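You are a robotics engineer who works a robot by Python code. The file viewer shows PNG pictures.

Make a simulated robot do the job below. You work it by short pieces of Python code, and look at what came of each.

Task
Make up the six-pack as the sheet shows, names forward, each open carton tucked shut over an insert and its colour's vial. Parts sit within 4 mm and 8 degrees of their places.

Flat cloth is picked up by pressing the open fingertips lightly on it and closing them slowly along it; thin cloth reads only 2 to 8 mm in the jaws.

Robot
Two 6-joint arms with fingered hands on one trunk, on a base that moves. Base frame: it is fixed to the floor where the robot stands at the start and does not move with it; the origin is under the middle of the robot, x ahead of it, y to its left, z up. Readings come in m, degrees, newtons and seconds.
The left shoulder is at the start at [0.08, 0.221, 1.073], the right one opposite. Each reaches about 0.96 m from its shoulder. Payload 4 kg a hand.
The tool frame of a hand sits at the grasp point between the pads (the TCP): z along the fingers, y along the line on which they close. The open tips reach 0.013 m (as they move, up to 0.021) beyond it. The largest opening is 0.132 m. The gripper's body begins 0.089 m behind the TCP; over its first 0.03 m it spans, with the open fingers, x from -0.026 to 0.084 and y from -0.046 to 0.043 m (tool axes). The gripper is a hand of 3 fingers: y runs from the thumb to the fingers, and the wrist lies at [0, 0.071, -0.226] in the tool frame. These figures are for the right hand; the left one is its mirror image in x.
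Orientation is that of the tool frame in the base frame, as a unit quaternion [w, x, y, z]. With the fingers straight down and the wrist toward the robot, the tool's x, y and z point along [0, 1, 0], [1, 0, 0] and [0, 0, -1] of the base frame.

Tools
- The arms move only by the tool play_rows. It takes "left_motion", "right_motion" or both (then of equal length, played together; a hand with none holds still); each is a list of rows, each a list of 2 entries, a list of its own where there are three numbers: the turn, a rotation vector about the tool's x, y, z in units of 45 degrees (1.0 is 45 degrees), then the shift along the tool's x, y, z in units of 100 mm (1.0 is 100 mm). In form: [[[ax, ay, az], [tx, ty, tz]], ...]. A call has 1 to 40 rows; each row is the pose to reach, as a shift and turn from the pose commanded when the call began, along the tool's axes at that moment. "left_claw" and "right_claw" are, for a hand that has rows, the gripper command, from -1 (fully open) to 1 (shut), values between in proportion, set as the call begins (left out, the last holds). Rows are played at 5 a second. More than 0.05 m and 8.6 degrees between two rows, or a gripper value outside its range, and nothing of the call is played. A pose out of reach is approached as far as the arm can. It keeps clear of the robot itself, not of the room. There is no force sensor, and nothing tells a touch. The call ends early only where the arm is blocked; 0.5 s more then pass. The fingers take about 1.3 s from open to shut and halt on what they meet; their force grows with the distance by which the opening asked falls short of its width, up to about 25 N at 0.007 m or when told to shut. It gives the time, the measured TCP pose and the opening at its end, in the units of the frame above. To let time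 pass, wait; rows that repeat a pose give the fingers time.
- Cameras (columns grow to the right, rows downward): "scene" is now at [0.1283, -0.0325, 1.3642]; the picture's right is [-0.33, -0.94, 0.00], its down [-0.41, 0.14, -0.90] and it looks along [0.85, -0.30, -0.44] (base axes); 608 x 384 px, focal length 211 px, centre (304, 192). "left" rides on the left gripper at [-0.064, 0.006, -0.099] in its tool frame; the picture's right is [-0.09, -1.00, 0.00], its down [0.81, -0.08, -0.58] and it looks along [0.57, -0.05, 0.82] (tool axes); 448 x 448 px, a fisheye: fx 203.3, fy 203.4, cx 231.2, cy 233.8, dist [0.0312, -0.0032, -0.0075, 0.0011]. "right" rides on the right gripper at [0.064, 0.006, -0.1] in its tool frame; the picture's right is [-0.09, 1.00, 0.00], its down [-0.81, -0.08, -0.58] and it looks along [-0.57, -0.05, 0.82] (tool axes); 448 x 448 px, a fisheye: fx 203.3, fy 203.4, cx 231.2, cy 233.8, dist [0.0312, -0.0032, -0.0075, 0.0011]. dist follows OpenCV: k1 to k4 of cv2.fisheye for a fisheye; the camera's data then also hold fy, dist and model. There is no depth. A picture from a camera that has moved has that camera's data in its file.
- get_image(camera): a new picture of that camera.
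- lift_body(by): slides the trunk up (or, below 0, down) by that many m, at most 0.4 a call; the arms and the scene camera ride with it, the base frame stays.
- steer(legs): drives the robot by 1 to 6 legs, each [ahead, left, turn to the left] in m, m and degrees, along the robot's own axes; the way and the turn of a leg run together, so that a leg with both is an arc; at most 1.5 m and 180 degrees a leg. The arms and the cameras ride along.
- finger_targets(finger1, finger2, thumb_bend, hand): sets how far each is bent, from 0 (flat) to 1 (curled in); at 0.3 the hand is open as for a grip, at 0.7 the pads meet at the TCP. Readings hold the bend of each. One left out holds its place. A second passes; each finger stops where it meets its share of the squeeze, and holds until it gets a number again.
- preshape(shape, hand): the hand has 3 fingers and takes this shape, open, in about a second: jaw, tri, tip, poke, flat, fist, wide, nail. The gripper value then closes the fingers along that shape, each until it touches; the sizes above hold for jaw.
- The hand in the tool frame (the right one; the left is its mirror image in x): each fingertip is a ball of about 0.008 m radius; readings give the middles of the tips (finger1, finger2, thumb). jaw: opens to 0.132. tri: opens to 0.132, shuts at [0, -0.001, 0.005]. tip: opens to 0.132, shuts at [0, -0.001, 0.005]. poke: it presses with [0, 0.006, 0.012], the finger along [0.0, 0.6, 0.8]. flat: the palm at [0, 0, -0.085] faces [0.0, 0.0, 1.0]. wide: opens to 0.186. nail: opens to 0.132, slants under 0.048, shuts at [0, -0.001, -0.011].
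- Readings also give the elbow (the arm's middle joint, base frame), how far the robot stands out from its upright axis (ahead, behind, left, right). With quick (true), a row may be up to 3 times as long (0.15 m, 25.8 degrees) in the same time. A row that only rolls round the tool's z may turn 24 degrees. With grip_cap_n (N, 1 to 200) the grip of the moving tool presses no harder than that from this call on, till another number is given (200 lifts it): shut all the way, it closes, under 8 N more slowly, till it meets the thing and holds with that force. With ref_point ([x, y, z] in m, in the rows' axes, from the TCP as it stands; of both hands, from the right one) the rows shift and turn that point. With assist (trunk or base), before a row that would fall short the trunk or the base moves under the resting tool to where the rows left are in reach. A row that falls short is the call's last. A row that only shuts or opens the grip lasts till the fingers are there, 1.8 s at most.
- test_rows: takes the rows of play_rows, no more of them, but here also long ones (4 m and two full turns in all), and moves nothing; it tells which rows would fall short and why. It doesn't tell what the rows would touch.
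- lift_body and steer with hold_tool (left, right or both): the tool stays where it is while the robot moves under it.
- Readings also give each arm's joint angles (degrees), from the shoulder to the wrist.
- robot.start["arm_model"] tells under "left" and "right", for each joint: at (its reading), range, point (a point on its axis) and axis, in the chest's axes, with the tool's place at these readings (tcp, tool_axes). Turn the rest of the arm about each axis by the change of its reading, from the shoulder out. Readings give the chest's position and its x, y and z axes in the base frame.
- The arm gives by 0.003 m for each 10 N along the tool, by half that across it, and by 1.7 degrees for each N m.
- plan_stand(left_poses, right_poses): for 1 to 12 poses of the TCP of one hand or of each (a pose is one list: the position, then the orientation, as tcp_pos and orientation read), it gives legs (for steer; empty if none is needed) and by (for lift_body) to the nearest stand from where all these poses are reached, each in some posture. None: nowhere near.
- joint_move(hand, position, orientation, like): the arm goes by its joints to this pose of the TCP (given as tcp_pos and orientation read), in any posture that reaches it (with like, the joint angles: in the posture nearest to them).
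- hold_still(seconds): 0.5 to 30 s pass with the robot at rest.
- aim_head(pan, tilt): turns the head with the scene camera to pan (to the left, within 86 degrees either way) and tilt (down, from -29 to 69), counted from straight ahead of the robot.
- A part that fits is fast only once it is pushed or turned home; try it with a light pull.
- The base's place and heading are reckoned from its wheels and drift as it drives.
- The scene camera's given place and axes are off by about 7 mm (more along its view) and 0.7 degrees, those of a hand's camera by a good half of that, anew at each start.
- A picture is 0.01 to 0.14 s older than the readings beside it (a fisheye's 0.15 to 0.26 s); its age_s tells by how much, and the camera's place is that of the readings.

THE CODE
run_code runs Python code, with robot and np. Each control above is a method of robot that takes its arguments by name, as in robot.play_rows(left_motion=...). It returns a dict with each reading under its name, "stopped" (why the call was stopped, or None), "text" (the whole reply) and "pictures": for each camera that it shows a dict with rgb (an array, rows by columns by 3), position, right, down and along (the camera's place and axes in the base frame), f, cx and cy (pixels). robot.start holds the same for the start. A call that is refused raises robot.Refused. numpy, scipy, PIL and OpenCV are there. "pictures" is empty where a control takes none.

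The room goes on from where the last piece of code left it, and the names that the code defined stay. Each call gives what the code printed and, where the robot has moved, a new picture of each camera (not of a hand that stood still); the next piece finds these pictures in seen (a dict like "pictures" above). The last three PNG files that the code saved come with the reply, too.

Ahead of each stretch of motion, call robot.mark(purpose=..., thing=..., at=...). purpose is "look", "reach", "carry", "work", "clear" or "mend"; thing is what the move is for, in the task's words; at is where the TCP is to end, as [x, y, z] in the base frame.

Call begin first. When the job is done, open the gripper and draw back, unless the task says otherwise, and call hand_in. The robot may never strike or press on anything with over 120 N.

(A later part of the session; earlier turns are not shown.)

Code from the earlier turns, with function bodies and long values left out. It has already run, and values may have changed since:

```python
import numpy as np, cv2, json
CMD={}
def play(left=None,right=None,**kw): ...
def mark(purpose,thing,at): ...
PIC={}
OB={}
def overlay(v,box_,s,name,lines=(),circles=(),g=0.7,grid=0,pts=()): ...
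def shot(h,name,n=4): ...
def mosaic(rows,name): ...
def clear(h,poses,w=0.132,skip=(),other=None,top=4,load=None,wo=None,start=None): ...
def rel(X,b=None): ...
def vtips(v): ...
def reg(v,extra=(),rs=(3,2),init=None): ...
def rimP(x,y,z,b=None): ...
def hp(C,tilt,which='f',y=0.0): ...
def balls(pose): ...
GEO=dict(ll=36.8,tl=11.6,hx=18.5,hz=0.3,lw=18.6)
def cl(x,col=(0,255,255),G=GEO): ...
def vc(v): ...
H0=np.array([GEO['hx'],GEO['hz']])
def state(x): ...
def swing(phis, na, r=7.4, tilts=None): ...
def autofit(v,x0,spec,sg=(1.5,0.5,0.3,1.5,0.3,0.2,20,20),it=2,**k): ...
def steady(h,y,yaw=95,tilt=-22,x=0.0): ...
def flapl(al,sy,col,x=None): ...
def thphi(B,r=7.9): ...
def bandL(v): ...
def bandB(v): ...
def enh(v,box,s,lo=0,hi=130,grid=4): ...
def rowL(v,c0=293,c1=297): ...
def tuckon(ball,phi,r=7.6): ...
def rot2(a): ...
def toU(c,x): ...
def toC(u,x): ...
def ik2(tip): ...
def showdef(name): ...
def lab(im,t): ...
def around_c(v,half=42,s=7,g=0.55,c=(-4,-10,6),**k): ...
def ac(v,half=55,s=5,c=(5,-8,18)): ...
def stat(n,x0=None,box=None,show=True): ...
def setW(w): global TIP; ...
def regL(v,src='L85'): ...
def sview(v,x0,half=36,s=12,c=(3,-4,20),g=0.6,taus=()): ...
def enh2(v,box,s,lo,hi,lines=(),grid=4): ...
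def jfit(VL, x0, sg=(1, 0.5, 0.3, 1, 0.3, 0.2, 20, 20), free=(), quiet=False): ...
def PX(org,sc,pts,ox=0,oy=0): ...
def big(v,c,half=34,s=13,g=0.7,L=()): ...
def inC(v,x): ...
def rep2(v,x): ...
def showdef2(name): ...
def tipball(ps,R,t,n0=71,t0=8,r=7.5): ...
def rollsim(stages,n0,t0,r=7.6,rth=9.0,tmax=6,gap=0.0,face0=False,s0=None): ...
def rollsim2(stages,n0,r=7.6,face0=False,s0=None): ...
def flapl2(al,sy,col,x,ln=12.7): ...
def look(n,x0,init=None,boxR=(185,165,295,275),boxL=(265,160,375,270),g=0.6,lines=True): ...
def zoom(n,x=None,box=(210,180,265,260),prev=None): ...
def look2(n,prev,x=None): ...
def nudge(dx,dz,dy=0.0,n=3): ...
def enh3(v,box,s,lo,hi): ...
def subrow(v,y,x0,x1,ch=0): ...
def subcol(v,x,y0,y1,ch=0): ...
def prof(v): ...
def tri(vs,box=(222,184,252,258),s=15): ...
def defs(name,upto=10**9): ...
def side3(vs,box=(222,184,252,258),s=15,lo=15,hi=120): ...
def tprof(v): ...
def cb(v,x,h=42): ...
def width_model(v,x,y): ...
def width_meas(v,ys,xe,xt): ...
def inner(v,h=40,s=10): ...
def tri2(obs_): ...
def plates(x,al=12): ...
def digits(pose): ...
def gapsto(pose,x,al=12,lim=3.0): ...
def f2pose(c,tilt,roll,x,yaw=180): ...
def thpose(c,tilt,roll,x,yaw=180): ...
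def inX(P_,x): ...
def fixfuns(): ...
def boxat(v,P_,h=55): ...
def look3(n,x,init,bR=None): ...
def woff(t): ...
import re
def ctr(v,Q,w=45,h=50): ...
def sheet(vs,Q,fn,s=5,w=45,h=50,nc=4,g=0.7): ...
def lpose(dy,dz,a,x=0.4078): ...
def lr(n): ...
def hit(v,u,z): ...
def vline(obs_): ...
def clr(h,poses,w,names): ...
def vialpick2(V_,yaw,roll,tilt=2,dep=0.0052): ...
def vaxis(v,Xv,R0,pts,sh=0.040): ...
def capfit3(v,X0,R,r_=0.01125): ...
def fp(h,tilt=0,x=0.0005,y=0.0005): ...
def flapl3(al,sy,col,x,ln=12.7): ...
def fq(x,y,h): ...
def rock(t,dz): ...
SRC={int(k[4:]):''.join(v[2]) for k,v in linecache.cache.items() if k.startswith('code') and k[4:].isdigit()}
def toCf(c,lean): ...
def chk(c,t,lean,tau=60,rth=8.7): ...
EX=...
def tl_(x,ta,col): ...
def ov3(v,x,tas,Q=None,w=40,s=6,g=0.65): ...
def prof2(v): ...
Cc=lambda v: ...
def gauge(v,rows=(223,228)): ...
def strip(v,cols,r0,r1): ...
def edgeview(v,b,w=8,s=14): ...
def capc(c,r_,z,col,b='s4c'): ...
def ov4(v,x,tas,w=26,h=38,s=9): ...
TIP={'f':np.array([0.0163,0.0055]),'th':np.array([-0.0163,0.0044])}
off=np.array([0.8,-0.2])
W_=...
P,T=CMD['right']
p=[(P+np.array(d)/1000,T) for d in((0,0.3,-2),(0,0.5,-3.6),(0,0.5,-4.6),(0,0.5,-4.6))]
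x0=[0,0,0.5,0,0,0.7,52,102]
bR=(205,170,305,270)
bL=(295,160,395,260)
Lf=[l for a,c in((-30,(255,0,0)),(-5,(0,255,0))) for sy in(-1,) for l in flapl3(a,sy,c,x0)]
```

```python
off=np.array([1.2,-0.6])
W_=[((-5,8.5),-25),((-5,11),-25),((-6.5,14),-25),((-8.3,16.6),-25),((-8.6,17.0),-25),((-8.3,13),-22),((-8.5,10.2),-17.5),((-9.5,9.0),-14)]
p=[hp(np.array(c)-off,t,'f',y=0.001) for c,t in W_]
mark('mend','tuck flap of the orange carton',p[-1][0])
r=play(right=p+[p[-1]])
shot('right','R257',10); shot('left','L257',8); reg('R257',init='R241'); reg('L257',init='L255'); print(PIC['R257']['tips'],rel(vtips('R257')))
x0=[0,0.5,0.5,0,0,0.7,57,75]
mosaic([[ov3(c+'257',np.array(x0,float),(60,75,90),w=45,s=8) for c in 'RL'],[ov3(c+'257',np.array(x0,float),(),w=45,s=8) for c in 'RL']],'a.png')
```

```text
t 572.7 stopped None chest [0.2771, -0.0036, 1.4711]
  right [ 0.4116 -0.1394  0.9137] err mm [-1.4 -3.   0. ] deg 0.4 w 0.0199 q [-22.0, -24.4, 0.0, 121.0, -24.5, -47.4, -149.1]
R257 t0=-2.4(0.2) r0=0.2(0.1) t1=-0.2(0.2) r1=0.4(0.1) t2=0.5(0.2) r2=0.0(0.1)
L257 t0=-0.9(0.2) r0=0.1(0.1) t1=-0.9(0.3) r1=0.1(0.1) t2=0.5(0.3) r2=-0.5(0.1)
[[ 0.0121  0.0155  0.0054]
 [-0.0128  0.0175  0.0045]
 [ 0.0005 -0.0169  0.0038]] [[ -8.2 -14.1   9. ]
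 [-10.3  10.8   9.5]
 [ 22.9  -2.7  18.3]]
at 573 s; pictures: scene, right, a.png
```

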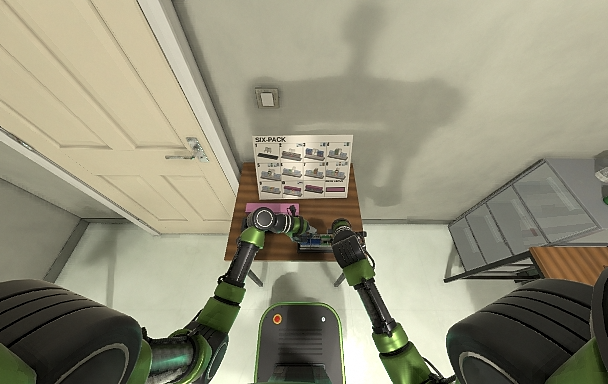

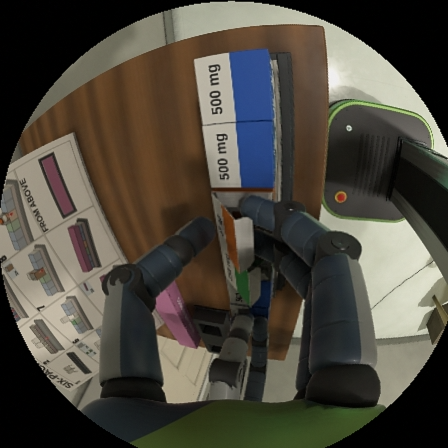

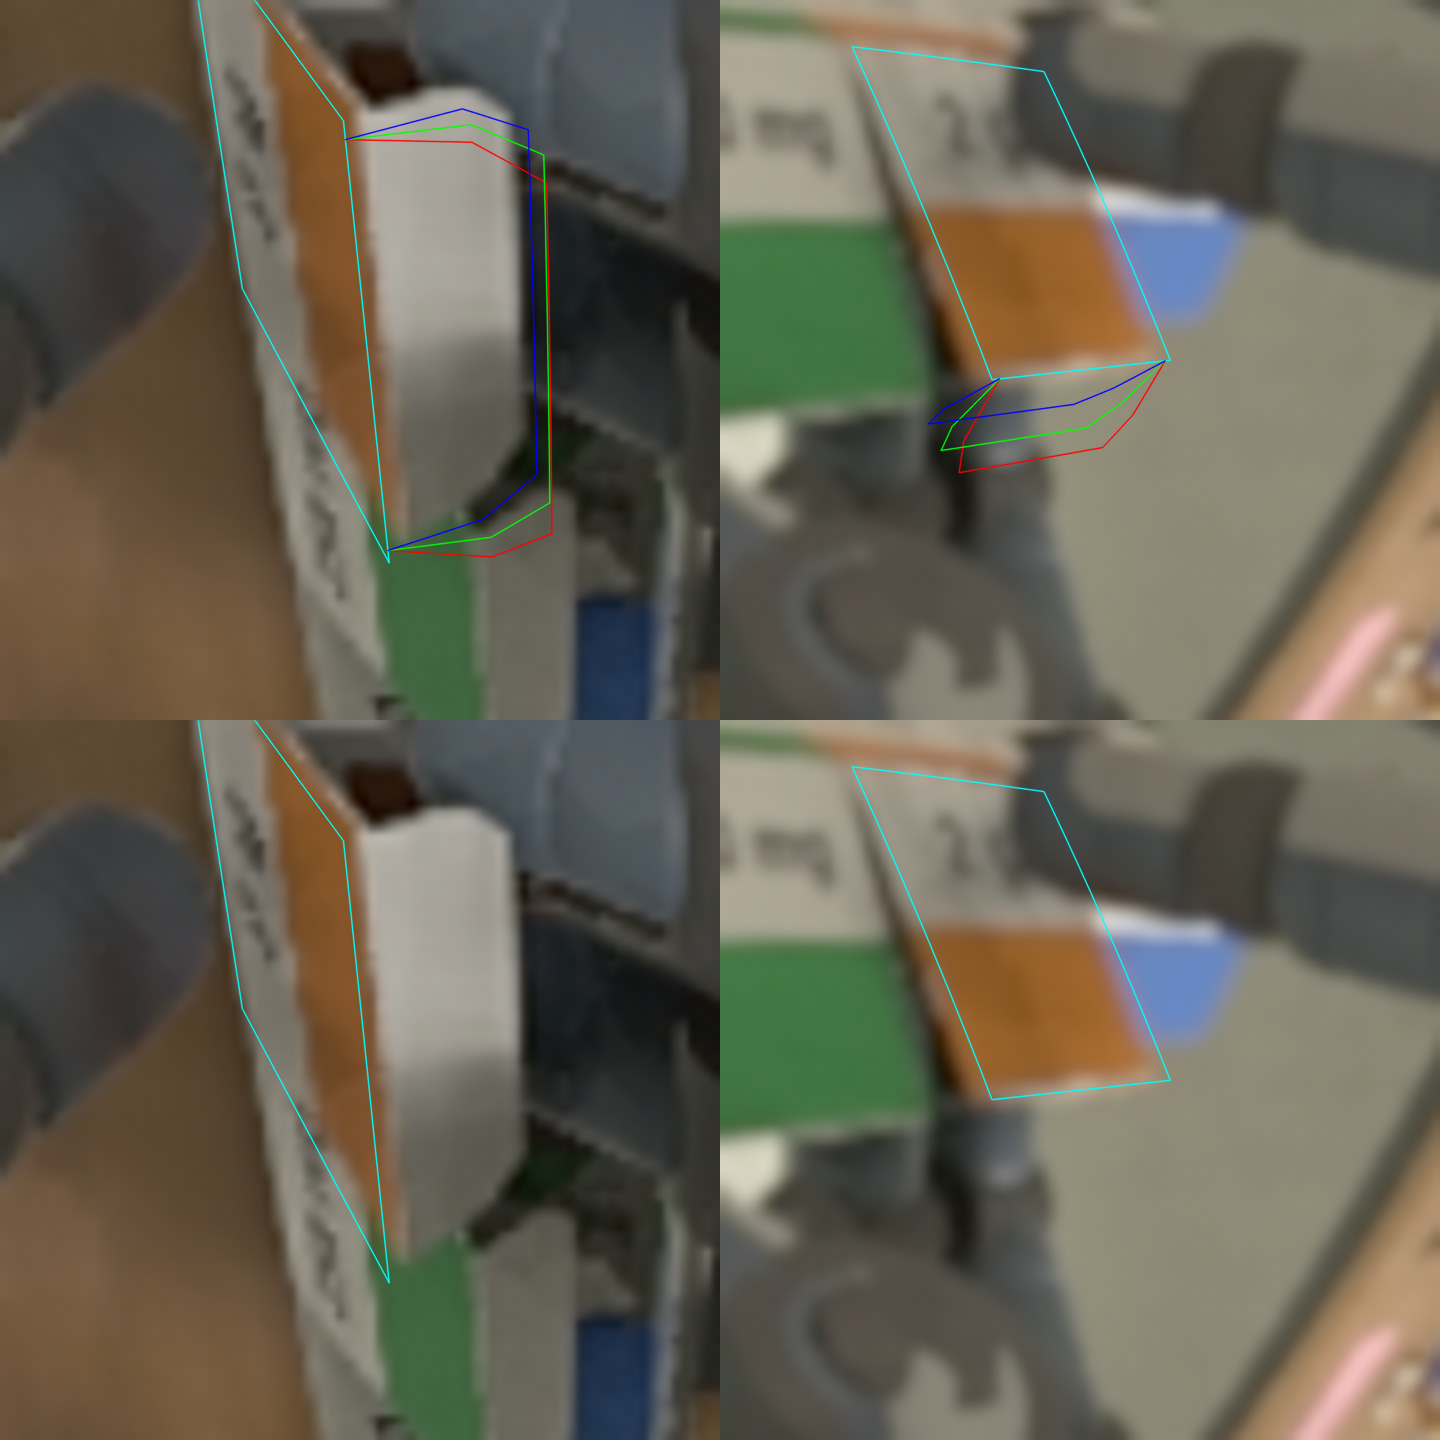

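```python
import linecache
SRC={int(k[4:]):''.join(v[2]) for k,v in linecache.cache.items() if k.startswith('code') and k[4:].isdigit()}
from PIL import Image
for cam in ('scene','right','left'):
    r_=robot.get_image(camera=cam)
    im=r_['pictures'][cam]['rgb']
    Image.fromarray(im).resize((im.shape[1]*2,im.shape[0]*2),Image.LANCZOS).save(cam+'_now.png')
print(r_['text'][:1500])
```

```text
taken
at 573 s; pictures: scene_now.png, right_now.png, left_now.png
```

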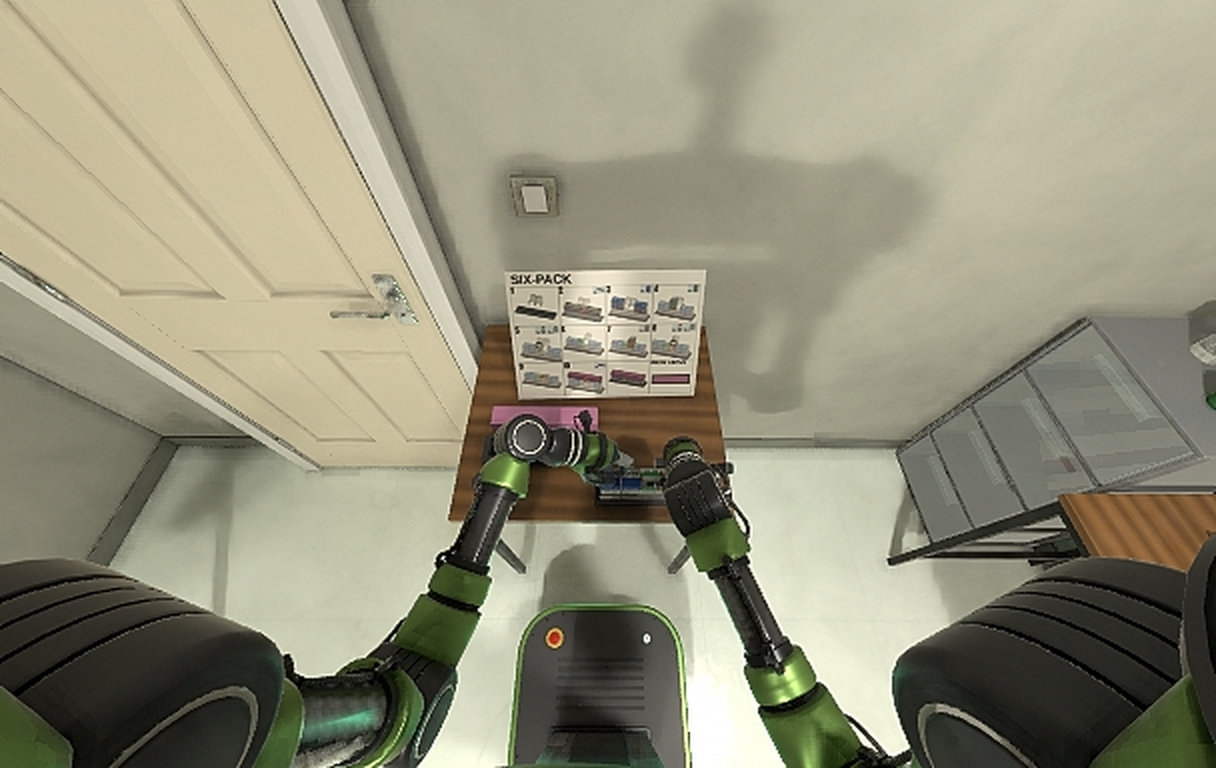

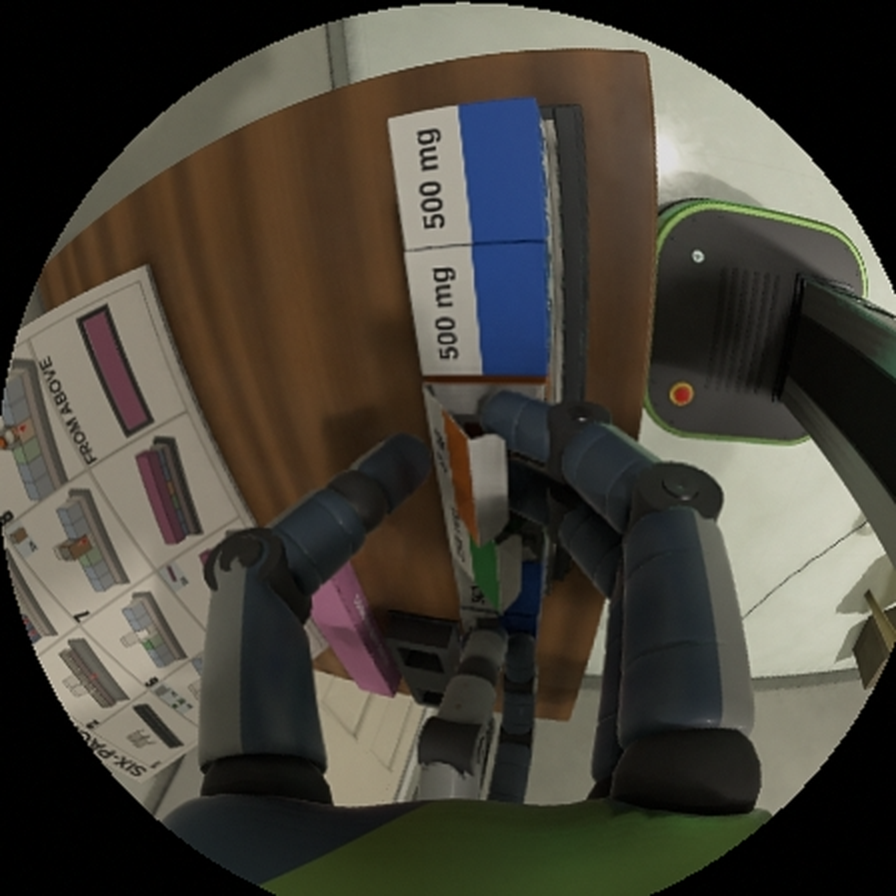

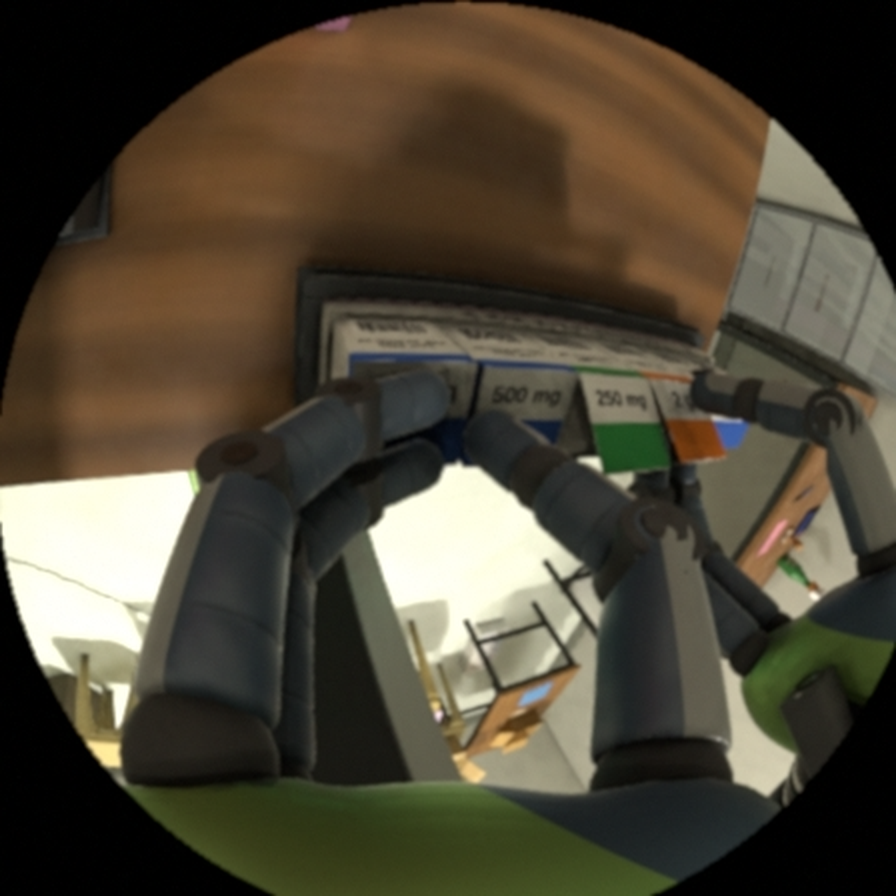

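```python
import re
showdef2('sheet'); showdef2('gauge'); showdef2('prof2'); showdef2('ov3'); showdef2('chk'); showdef2('hp'); showdef2('balls')
vs=['R%d'%n for n in (243,244,245,246,247,248,249,250,251,252,253,254)]
sheet(vs,rimP(-0.012,0,0.008),'a.png',s=8,w=50,h=50,nc=4)
```

```text
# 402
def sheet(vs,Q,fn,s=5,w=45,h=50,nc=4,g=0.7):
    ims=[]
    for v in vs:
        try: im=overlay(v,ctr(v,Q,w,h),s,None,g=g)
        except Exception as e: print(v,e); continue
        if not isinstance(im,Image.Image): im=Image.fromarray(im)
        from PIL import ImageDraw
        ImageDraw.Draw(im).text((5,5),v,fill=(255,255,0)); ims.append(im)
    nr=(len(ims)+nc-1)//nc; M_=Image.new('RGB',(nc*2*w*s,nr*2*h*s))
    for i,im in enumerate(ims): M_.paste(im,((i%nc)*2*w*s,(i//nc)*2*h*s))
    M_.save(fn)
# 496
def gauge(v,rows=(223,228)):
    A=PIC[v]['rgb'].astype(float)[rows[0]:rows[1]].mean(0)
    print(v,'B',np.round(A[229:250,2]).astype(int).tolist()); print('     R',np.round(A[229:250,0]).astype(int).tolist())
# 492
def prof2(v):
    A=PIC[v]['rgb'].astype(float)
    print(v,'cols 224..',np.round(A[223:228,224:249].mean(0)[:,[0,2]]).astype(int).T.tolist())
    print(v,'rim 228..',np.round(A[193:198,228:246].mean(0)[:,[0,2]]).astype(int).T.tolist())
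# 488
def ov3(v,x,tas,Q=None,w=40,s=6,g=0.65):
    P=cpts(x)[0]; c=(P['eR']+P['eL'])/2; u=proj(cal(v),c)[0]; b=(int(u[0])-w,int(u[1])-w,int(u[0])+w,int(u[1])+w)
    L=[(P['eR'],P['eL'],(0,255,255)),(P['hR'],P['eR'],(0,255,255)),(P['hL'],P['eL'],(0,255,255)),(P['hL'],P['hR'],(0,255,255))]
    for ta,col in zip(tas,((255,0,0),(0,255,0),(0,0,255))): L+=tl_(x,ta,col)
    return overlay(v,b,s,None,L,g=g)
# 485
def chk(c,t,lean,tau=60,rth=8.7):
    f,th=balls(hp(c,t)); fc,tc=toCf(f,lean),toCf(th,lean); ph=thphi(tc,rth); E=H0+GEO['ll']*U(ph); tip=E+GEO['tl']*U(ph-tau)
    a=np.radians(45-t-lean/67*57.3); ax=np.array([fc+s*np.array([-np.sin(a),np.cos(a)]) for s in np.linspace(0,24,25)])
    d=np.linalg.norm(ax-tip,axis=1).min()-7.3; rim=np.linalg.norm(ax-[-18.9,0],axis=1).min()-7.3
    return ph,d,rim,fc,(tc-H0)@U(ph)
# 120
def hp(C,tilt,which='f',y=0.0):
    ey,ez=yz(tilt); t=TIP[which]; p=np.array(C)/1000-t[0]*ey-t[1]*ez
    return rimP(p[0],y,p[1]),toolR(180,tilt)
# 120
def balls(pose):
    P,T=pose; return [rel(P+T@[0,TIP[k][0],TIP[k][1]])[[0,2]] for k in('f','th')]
at 573 s; pictures: none, as the robot has not moved
```

```python
sheet(vs[:6],rimP(-0.012,0,0.008),'a.png',s=8,w=38,h=38,nc=3)
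sheet(vs[6:],rimP(-0.012,0,0.008),'b.png',s=8,w=38,h=38,nc=3)
```

```text
at 573 s; pictures: a.png, b.png
```

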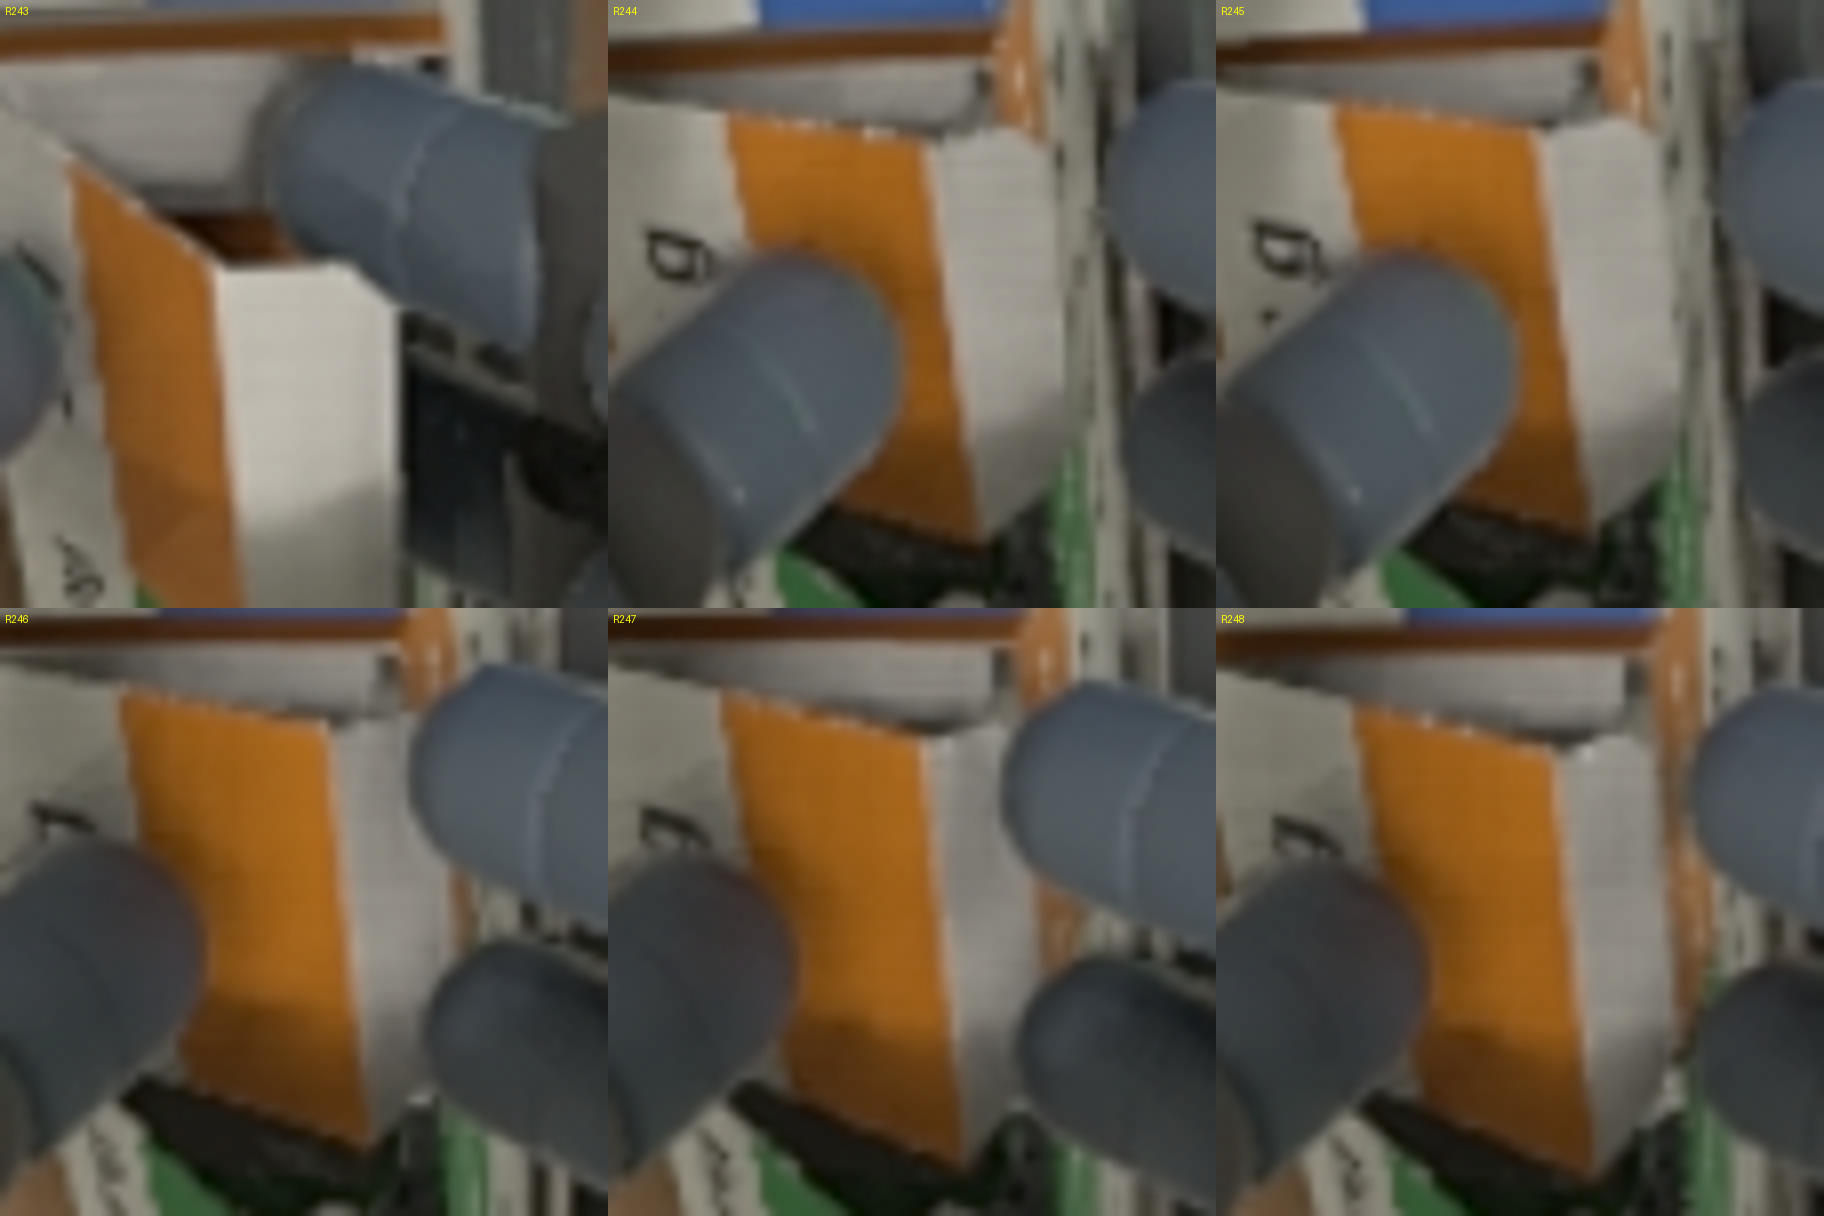

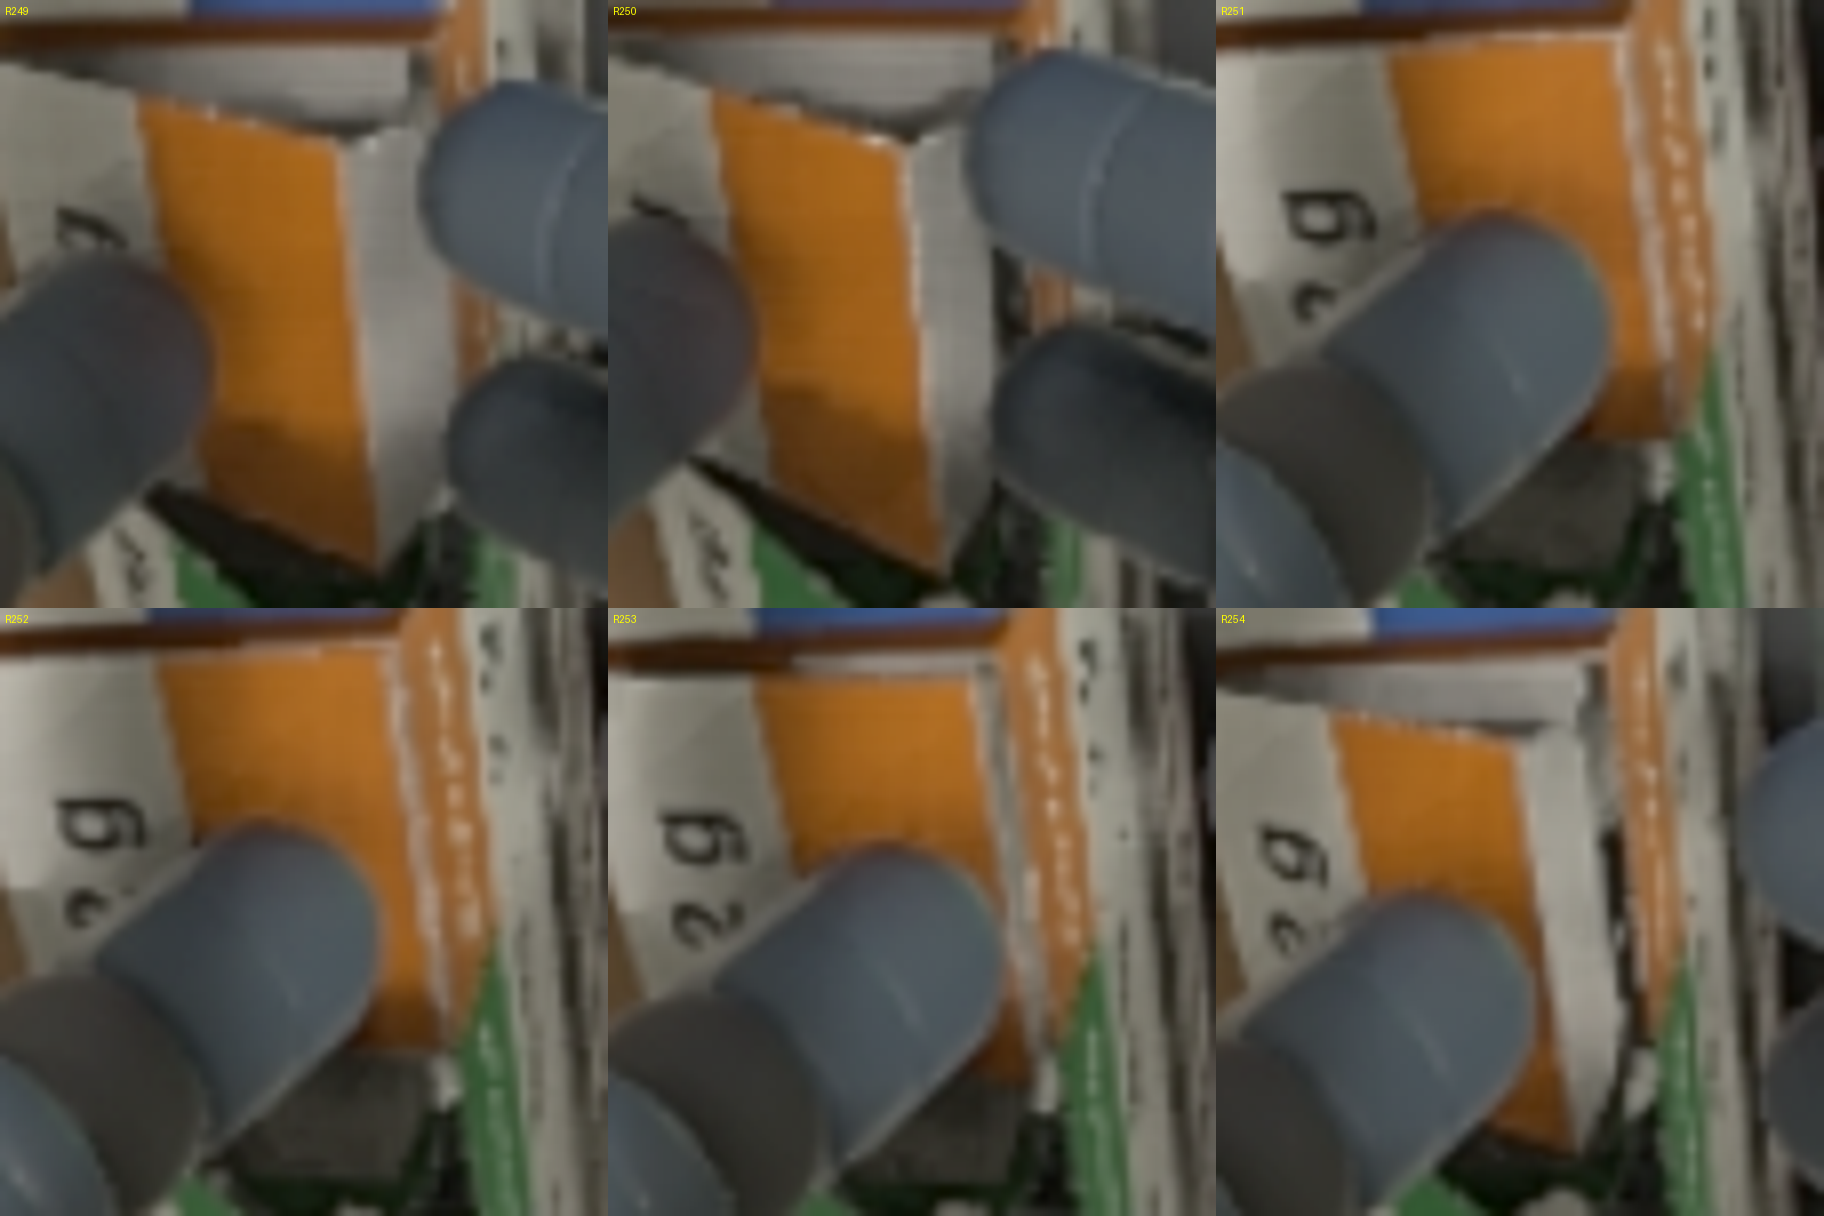

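```python
have=[n for n in range(100,260) if 'R%d'%n in PIC]
print(have)
# which code made which view
mk={}
for k,s in SRC.items():
    for m in re.findall(r"shot\('right','R(\d+)'",s): mk[int(m)]=k
    for m in re.findall(r"shots\((\d+)",s): mk[int(m)]=k
print({n:mk.get(n) for n in have})
vs=['R%d'%n for n in have if 125<=n<=152]
sheet(vs[:15],rimP(-0.010,0,0.008,'s3c'),'a.png',s=5,w=38,h=38,nc=5)
sheet(vs[15:30],rimP(-0.010,0,0.008,'s3c'),'b.png',s=5,w=38,h=38,nc=5)
```

```text
[100, 101, 102, 103, 104, 105, 106, 107, 108, 109, 110, 111, 112, 113, 114, 115, 116, 117, 118, 119, 120, 121, 122, 123, 124, 125, 126, 127, 128, 129, 130, 131, 132, 133, 134, 135, 136, 137, 138, 139, 140, 141, 142, 143, 144, 145, 146, 147, 148, 149, 150, 151, 152, 153, 154, 155, 156, 157, 158, 159, 160, 161, 162, 163, 164, 165, 166, 167, 168, 169, 170, 171, 172, 173, 174, 175, 176, 177, 178, 179, 180, 181, 182, 183, 184, 185, 186, 187, 188, 189, 190, 191, 192, 193, 194, 195, 196, 197, 198, 199, 200, 201, 202, 203, 204, 205, 206, 207, 208, 209, 210, 211, 212, 213, 214, 215, 216, 217, 218, 219, 220, 221, 233, 234, 235, 236, 237, 238, 239, 240, 241, 242, 243, 244, 245, 246, 247, 248, 249, 250, 251, 252, 253, 254, 255, 256, 257]
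{100: 196, 101: 197, 102: 198, 103: 199, 104: 200, 105: 202, 106: 204, 107: 205, 108: 207, 109: 209, 110: 210, 111: 211, 112: 212, 113: 215, 114: 216, 115: 219, 116: 220, 117: 222, 118: 224, 119: 225, 120: 226, 121: None, 122: None, 123: 241, 124: 242, 125: 243, 126: 247, 127: 249, 128: 250, 129: 255, 130: 256, 131: 261, 132: 262, 133: 263, 134: 264, 135: 265, 136: None, 137: None, 138: None, 139: None, 140: None, 141: None, 142: None, 143: None, 144: None, 145: None, 146: None, 147: None, 148: None, 149: None, 150: None, 151: None, 152: None, 153: None, 154: None, 155: None, 156: None, 157: None, 158: None, 159: None, 160: None, 161: None, 162: None, 163: None, 164: None, 165: None, 166: None, 167: None, 168: None, 169: None, 170: None, 171: None, 172: 342, 173: None, 174: None, 175: 345, 176: None, 177: 347, 178: 348, 179: None, 180: 350, 181: 350, 182: None, 183: None, 184: None, 185: None, 186: 356, 187: 357, 188: 357, 189: None, 190: None, 191: None, 192: None, 193: None, 194: None, 195: None, 196: 383, 197: None, 198: None, 199: None, 200: None, 201: 396, 202: 398, 203: 399, 204: 399, 205: 413, 206: 414, 207: 416, 208: 417, 209: 418, 210: 419, 211: 421, 212: 422, 213: 422, 214: 425, 215: 426, 216: 426, 217: 430, 218: 436, 219: 438, 220: 439, 221: 441, 233: 460, 234: 461, 235: 462, 236: 467, 237: 468, 238: 475, 239: 477, 240: 478, 241: 480, 242: 481, 243: 483, 244: 486, 245: 487, 246: 490, 247: 492, 248: 493, 249: 496, 250: 497, 251: 498, 252: 501, 253: 501, 254: 507, 255: 511, 256: 512, 257: 513}
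at 573 s; pictures: a.png, b.png
```

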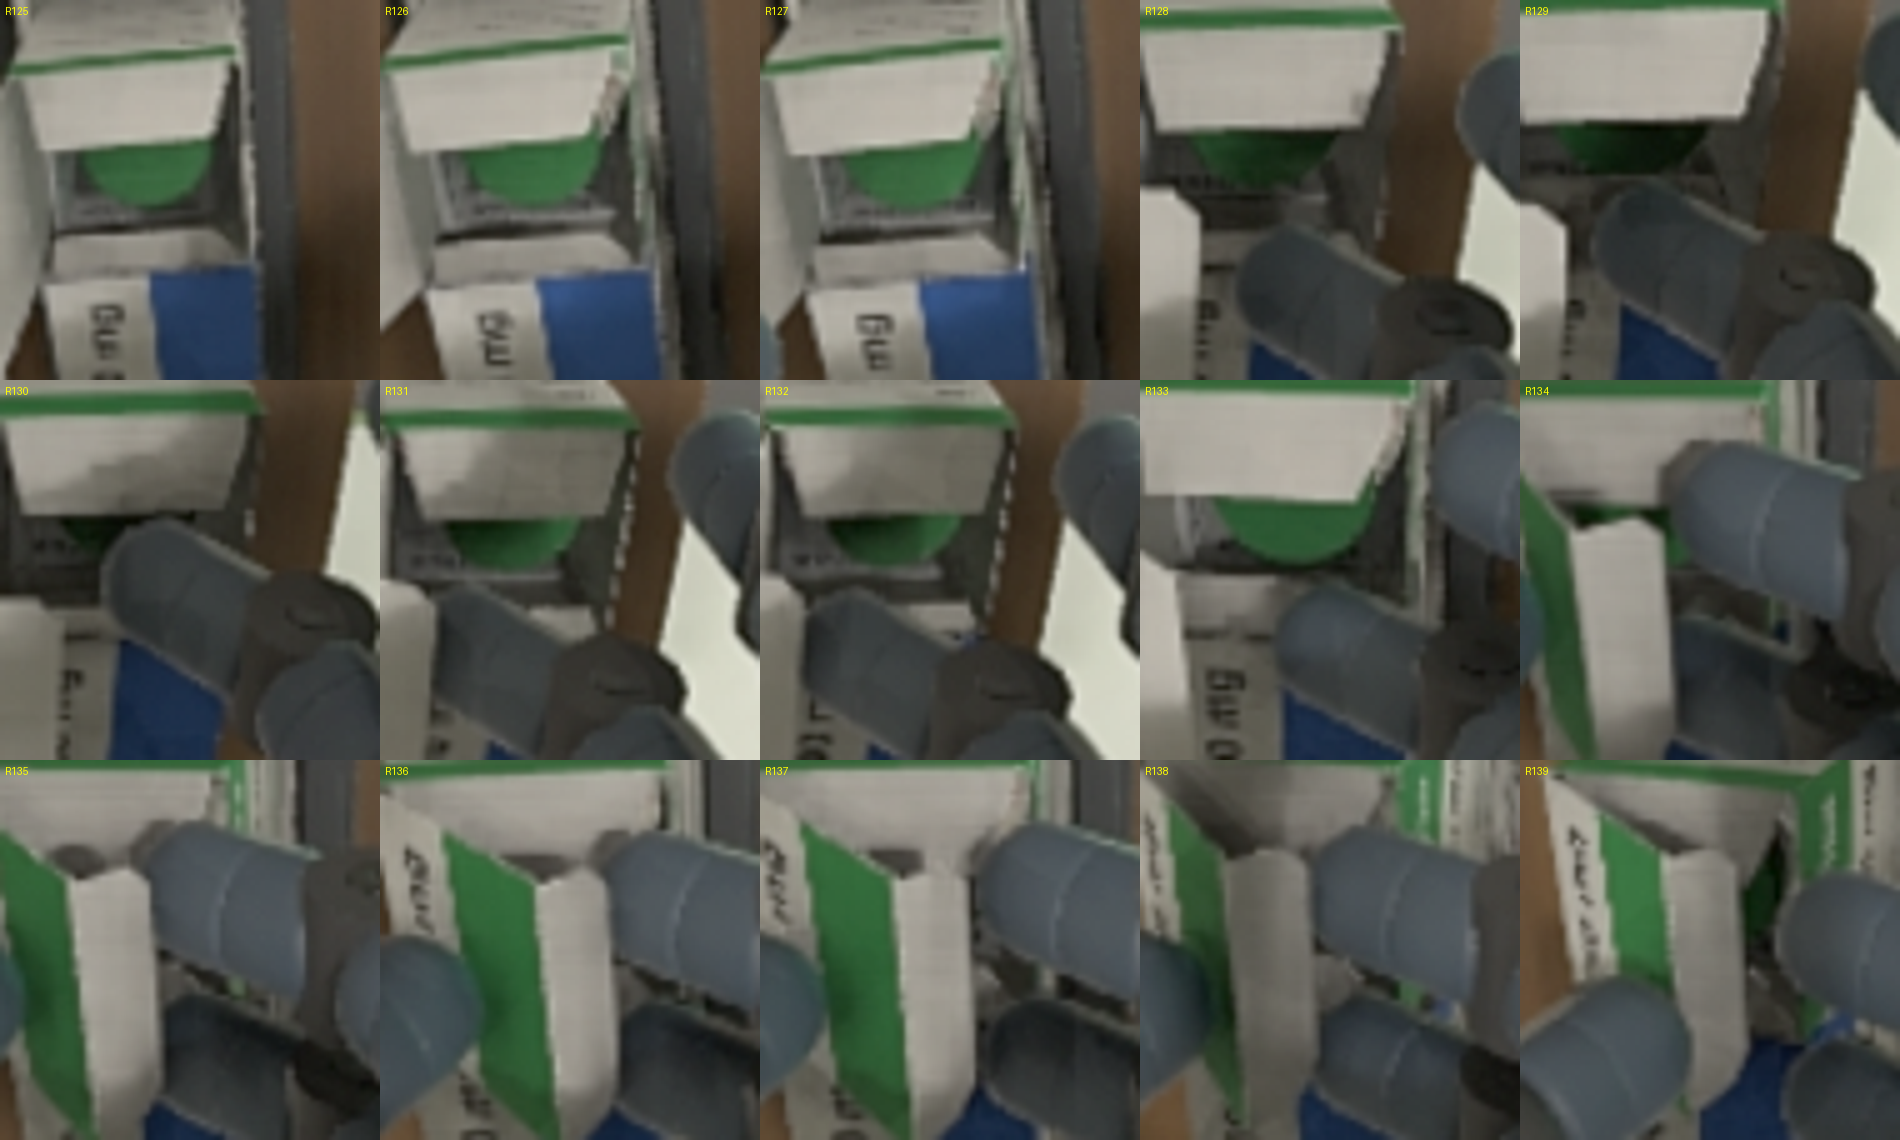

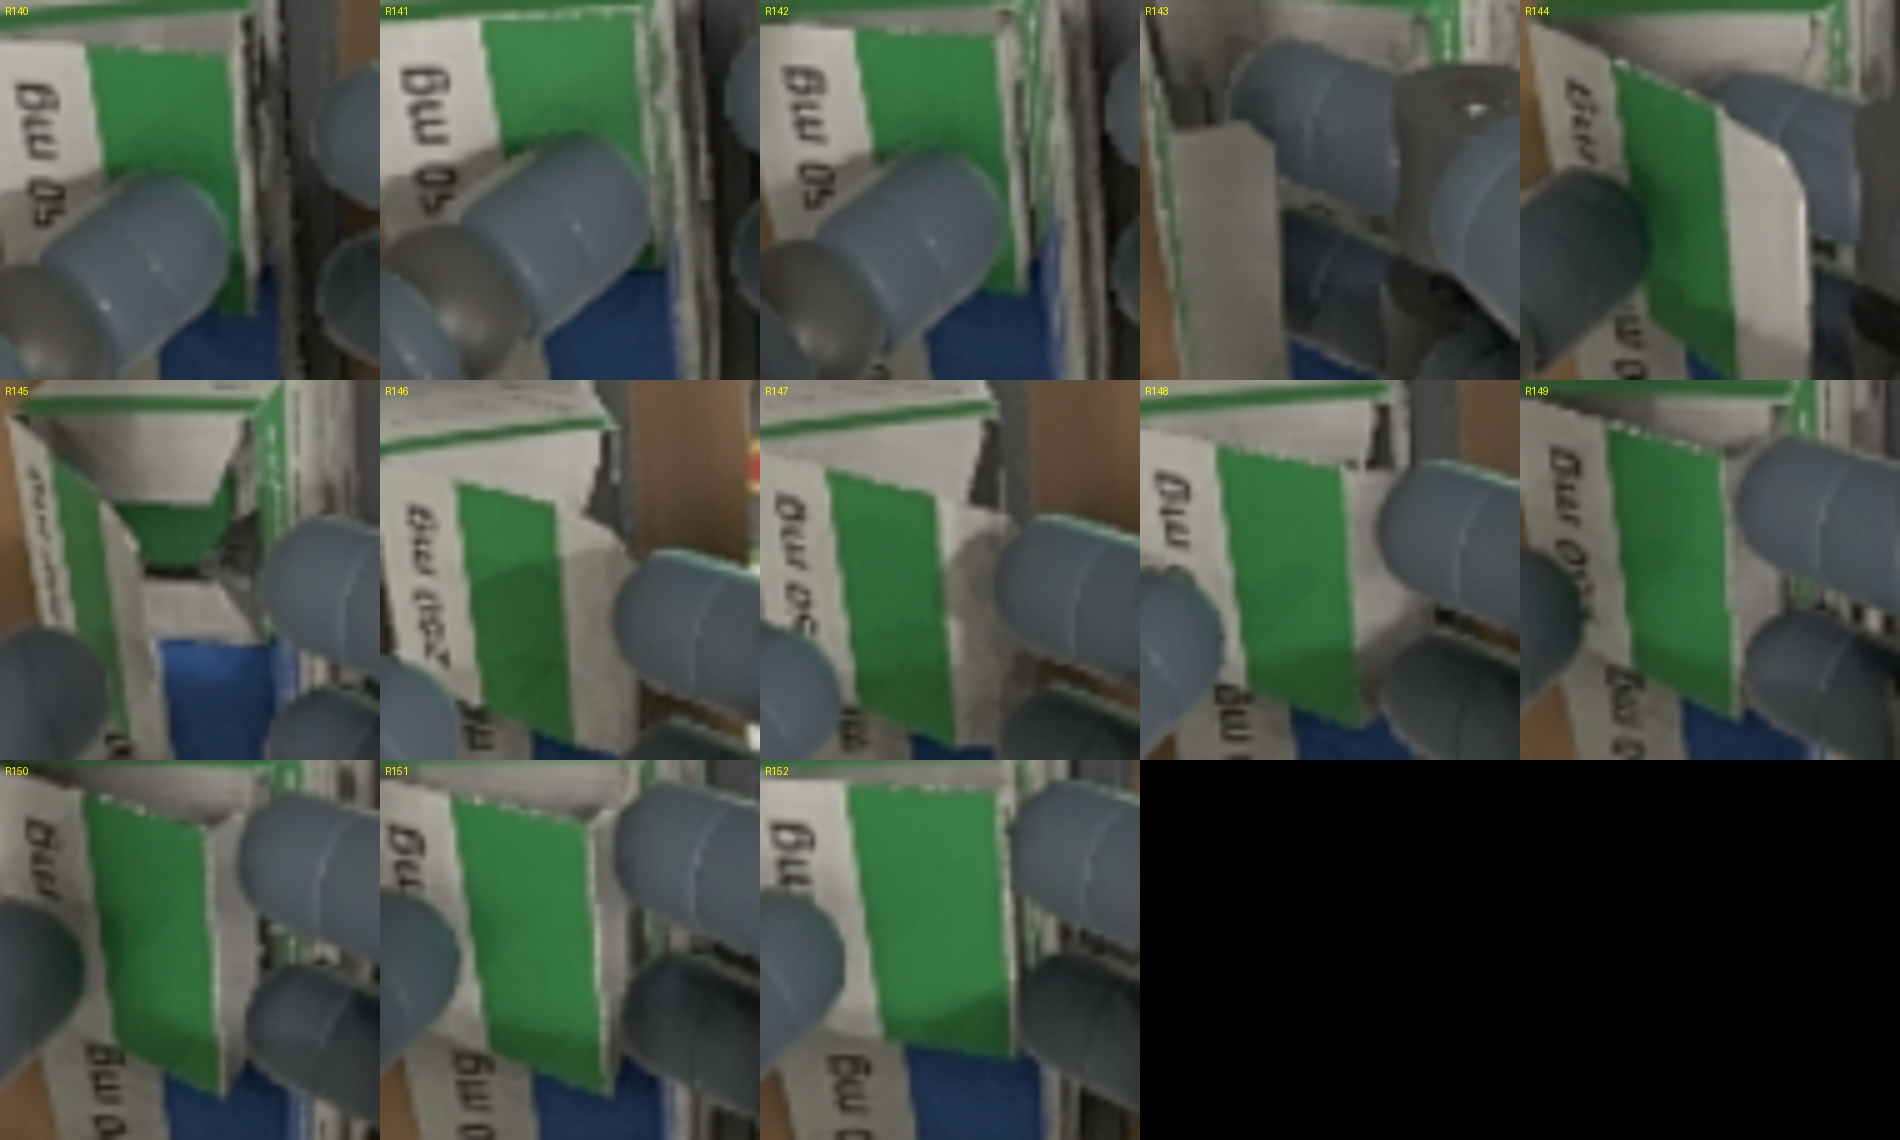

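```python
showdef2('thphi'); showdef2('toCf'); showdef2('claw'); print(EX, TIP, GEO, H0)
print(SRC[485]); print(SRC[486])
for c,t in [((-9.2,9.2),-14),((-13.6,8.9),-11.5),((-15.5,8.9),-11),((-17.3,8.8),-10.5)]+list(EX):
    print(c,t,[np.round(chk(c,t,0,ta)[:3],1).tolist() for ta in(100,85,60)], balls(hp(c,t))[1])
```

```text
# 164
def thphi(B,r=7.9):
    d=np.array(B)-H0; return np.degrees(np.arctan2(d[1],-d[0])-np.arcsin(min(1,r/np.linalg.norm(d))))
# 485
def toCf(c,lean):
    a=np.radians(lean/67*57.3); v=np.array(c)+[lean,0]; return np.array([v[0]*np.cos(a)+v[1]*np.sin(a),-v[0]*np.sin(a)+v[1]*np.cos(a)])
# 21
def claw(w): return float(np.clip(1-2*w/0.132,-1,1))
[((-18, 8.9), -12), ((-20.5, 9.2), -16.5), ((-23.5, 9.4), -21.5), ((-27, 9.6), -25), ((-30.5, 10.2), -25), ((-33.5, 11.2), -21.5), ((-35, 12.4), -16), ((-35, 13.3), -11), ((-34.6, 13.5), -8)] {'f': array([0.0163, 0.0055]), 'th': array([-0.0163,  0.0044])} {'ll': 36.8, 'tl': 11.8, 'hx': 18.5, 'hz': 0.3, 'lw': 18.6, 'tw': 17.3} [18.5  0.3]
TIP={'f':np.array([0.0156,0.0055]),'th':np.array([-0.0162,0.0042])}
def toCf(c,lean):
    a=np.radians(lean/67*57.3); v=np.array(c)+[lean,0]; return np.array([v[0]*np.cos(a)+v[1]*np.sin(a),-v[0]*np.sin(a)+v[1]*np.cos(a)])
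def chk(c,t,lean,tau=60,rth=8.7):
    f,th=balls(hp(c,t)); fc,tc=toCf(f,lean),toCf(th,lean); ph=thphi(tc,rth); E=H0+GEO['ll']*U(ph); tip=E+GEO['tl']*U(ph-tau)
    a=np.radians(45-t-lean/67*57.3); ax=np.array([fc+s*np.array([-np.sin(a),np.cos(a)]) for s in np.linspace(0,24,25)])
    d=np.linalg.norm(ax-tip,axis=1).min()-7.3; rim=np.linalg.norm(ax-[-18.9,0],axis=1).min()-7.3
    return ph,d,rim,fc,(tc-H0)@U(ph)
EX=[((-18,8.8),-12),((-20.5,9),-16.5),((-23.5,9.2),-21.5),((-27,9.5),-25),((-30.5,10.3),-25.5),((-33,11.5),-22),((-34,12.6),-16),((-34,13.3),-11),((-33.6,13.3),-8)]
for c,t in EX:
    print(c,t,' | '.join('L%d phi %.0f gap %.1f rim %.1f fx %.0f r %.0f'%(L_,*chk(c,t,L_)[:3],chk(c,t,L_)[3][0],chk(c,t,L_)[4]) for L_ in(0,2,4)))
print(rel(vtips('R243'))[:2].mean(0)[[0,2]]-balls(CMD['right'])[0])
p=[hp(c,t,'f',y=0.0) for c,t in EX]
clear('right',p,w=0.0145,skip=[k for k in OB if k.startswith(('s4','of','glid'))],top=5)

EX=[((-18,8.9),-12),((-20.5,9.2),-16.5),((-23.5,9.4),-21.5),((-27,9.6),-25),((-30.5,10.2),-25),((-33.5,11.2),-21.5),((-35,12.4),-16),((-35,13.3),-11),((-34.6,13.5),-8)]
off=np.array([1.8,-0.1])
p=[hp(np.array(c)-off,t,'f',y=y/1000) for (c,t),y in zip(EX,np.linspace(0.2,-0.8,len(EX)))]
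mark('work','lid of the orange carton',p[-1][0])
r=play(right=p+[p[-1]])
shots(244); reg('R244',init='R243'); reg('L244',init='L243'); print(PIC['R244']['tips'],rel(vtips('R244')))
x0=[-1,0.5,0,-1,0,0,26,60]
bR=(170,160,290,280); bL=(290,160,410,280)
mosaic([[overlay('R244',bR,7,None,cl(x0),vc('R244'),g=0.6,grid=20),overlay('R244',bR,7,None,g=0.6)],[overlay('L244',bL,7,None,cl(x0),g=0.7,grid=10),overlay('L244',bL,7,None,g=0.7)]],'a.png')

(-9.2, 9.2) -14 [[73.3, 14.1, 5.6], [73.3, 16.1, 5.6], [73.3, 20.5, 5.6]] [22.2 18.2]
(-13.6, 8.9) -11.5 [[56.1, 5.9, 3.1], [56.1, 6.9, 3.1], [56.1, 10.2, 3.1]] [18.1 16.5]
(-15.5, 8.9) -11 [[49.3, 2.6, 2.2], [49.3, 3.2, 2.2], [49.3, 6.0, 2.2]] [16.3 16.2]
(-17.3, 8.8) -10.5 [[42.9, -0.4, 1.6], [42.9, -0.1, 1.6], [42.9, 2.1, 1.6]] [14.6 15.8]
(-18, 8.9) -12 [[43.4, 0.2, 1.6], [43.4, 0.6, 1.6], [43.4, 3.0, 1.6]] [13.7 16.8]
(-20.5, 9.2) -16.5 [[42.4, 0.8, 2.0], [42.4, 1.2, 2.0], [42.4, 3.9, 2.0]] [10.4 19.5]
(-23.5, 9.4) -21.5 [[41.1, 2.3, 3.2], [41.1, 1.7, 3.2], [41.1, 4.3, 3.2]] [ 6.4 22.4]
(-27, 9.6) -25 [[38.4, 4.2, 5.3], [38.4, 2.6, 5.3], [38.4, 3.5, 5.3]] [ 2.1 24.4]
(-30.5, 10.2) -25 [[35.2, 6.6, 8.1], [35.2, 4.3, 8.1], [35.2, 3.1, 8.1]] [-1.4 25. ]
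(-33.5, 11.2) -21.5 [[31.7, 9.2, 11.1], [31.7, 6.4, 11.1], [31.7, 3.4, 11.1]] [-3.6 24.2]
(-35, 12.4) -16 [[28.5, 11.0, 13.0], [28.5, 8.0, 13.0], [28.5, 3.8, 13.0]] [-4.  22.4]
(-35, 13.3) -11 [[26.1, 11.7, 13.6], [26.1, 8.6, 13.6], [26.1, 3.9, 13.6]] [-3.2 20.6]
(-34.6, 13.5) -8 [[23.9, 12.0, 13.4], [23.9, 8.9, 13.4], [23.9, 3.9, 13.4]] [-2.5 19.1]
at 573 s; pictures: none, as the robot has not moved
```

```python
from scipy.optimize import brentq
DR=[]
for x,z,ta in((-17.5,8.8,100),(-19,8.9,93),(-20.5,9.1,86),(-22,9.3,80)):
    t=brentq(lambda t:chk((x,z),t,0,ta)[1]+1.0,-30,0); DR.append(((x,z),round(t,1))); print(x,z,ta,round(t,1),np.round(chk((x,z),t,0,ta)[:3],1))
W_=[((-11.3,9.0),-12.8),((-13.6,8.9),-11.5),((-15.5,8.9),-11)]+DR+[((-24.5,9.5),-21.5),((-27,9.6),-24.5)]
for c,t in W_: print(c,t,[np.round(chk(c,t,0,ta)[:3],1).tolist() for ta in(100,85,70)])
off=np.array([1.4,-0.4])
p=[hp(np.array(c)-off,t,'f',y=y/1000) for (c,t),y in zip(W_,np.linspace(1.0,0.6,len(W_)))]
clear('right',p,w=0.016,skip=[k for k in OB if k.startswith(('s4','of','glid'))],top=5)
print(rel(vtips('R257'))[:2].mean(0)[[0,2]]-balls(CMD['right'])[0])
```

```text
Traceback (most recent call last):
  File "code521", line 4, in <module>
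    t=brentq(lambda t:chk((x,z),t,0,ta)[1]+1.0,-30,0); DR.append(((x,z),round(t,1))); print(x,z,ta,round(t,1),np.round(chk((x,z),t,0,ta)[:3],1))
ValueError: f(a) and f(b) must have different signs
at 573 s; pictures: none, as the robot has not moved
```

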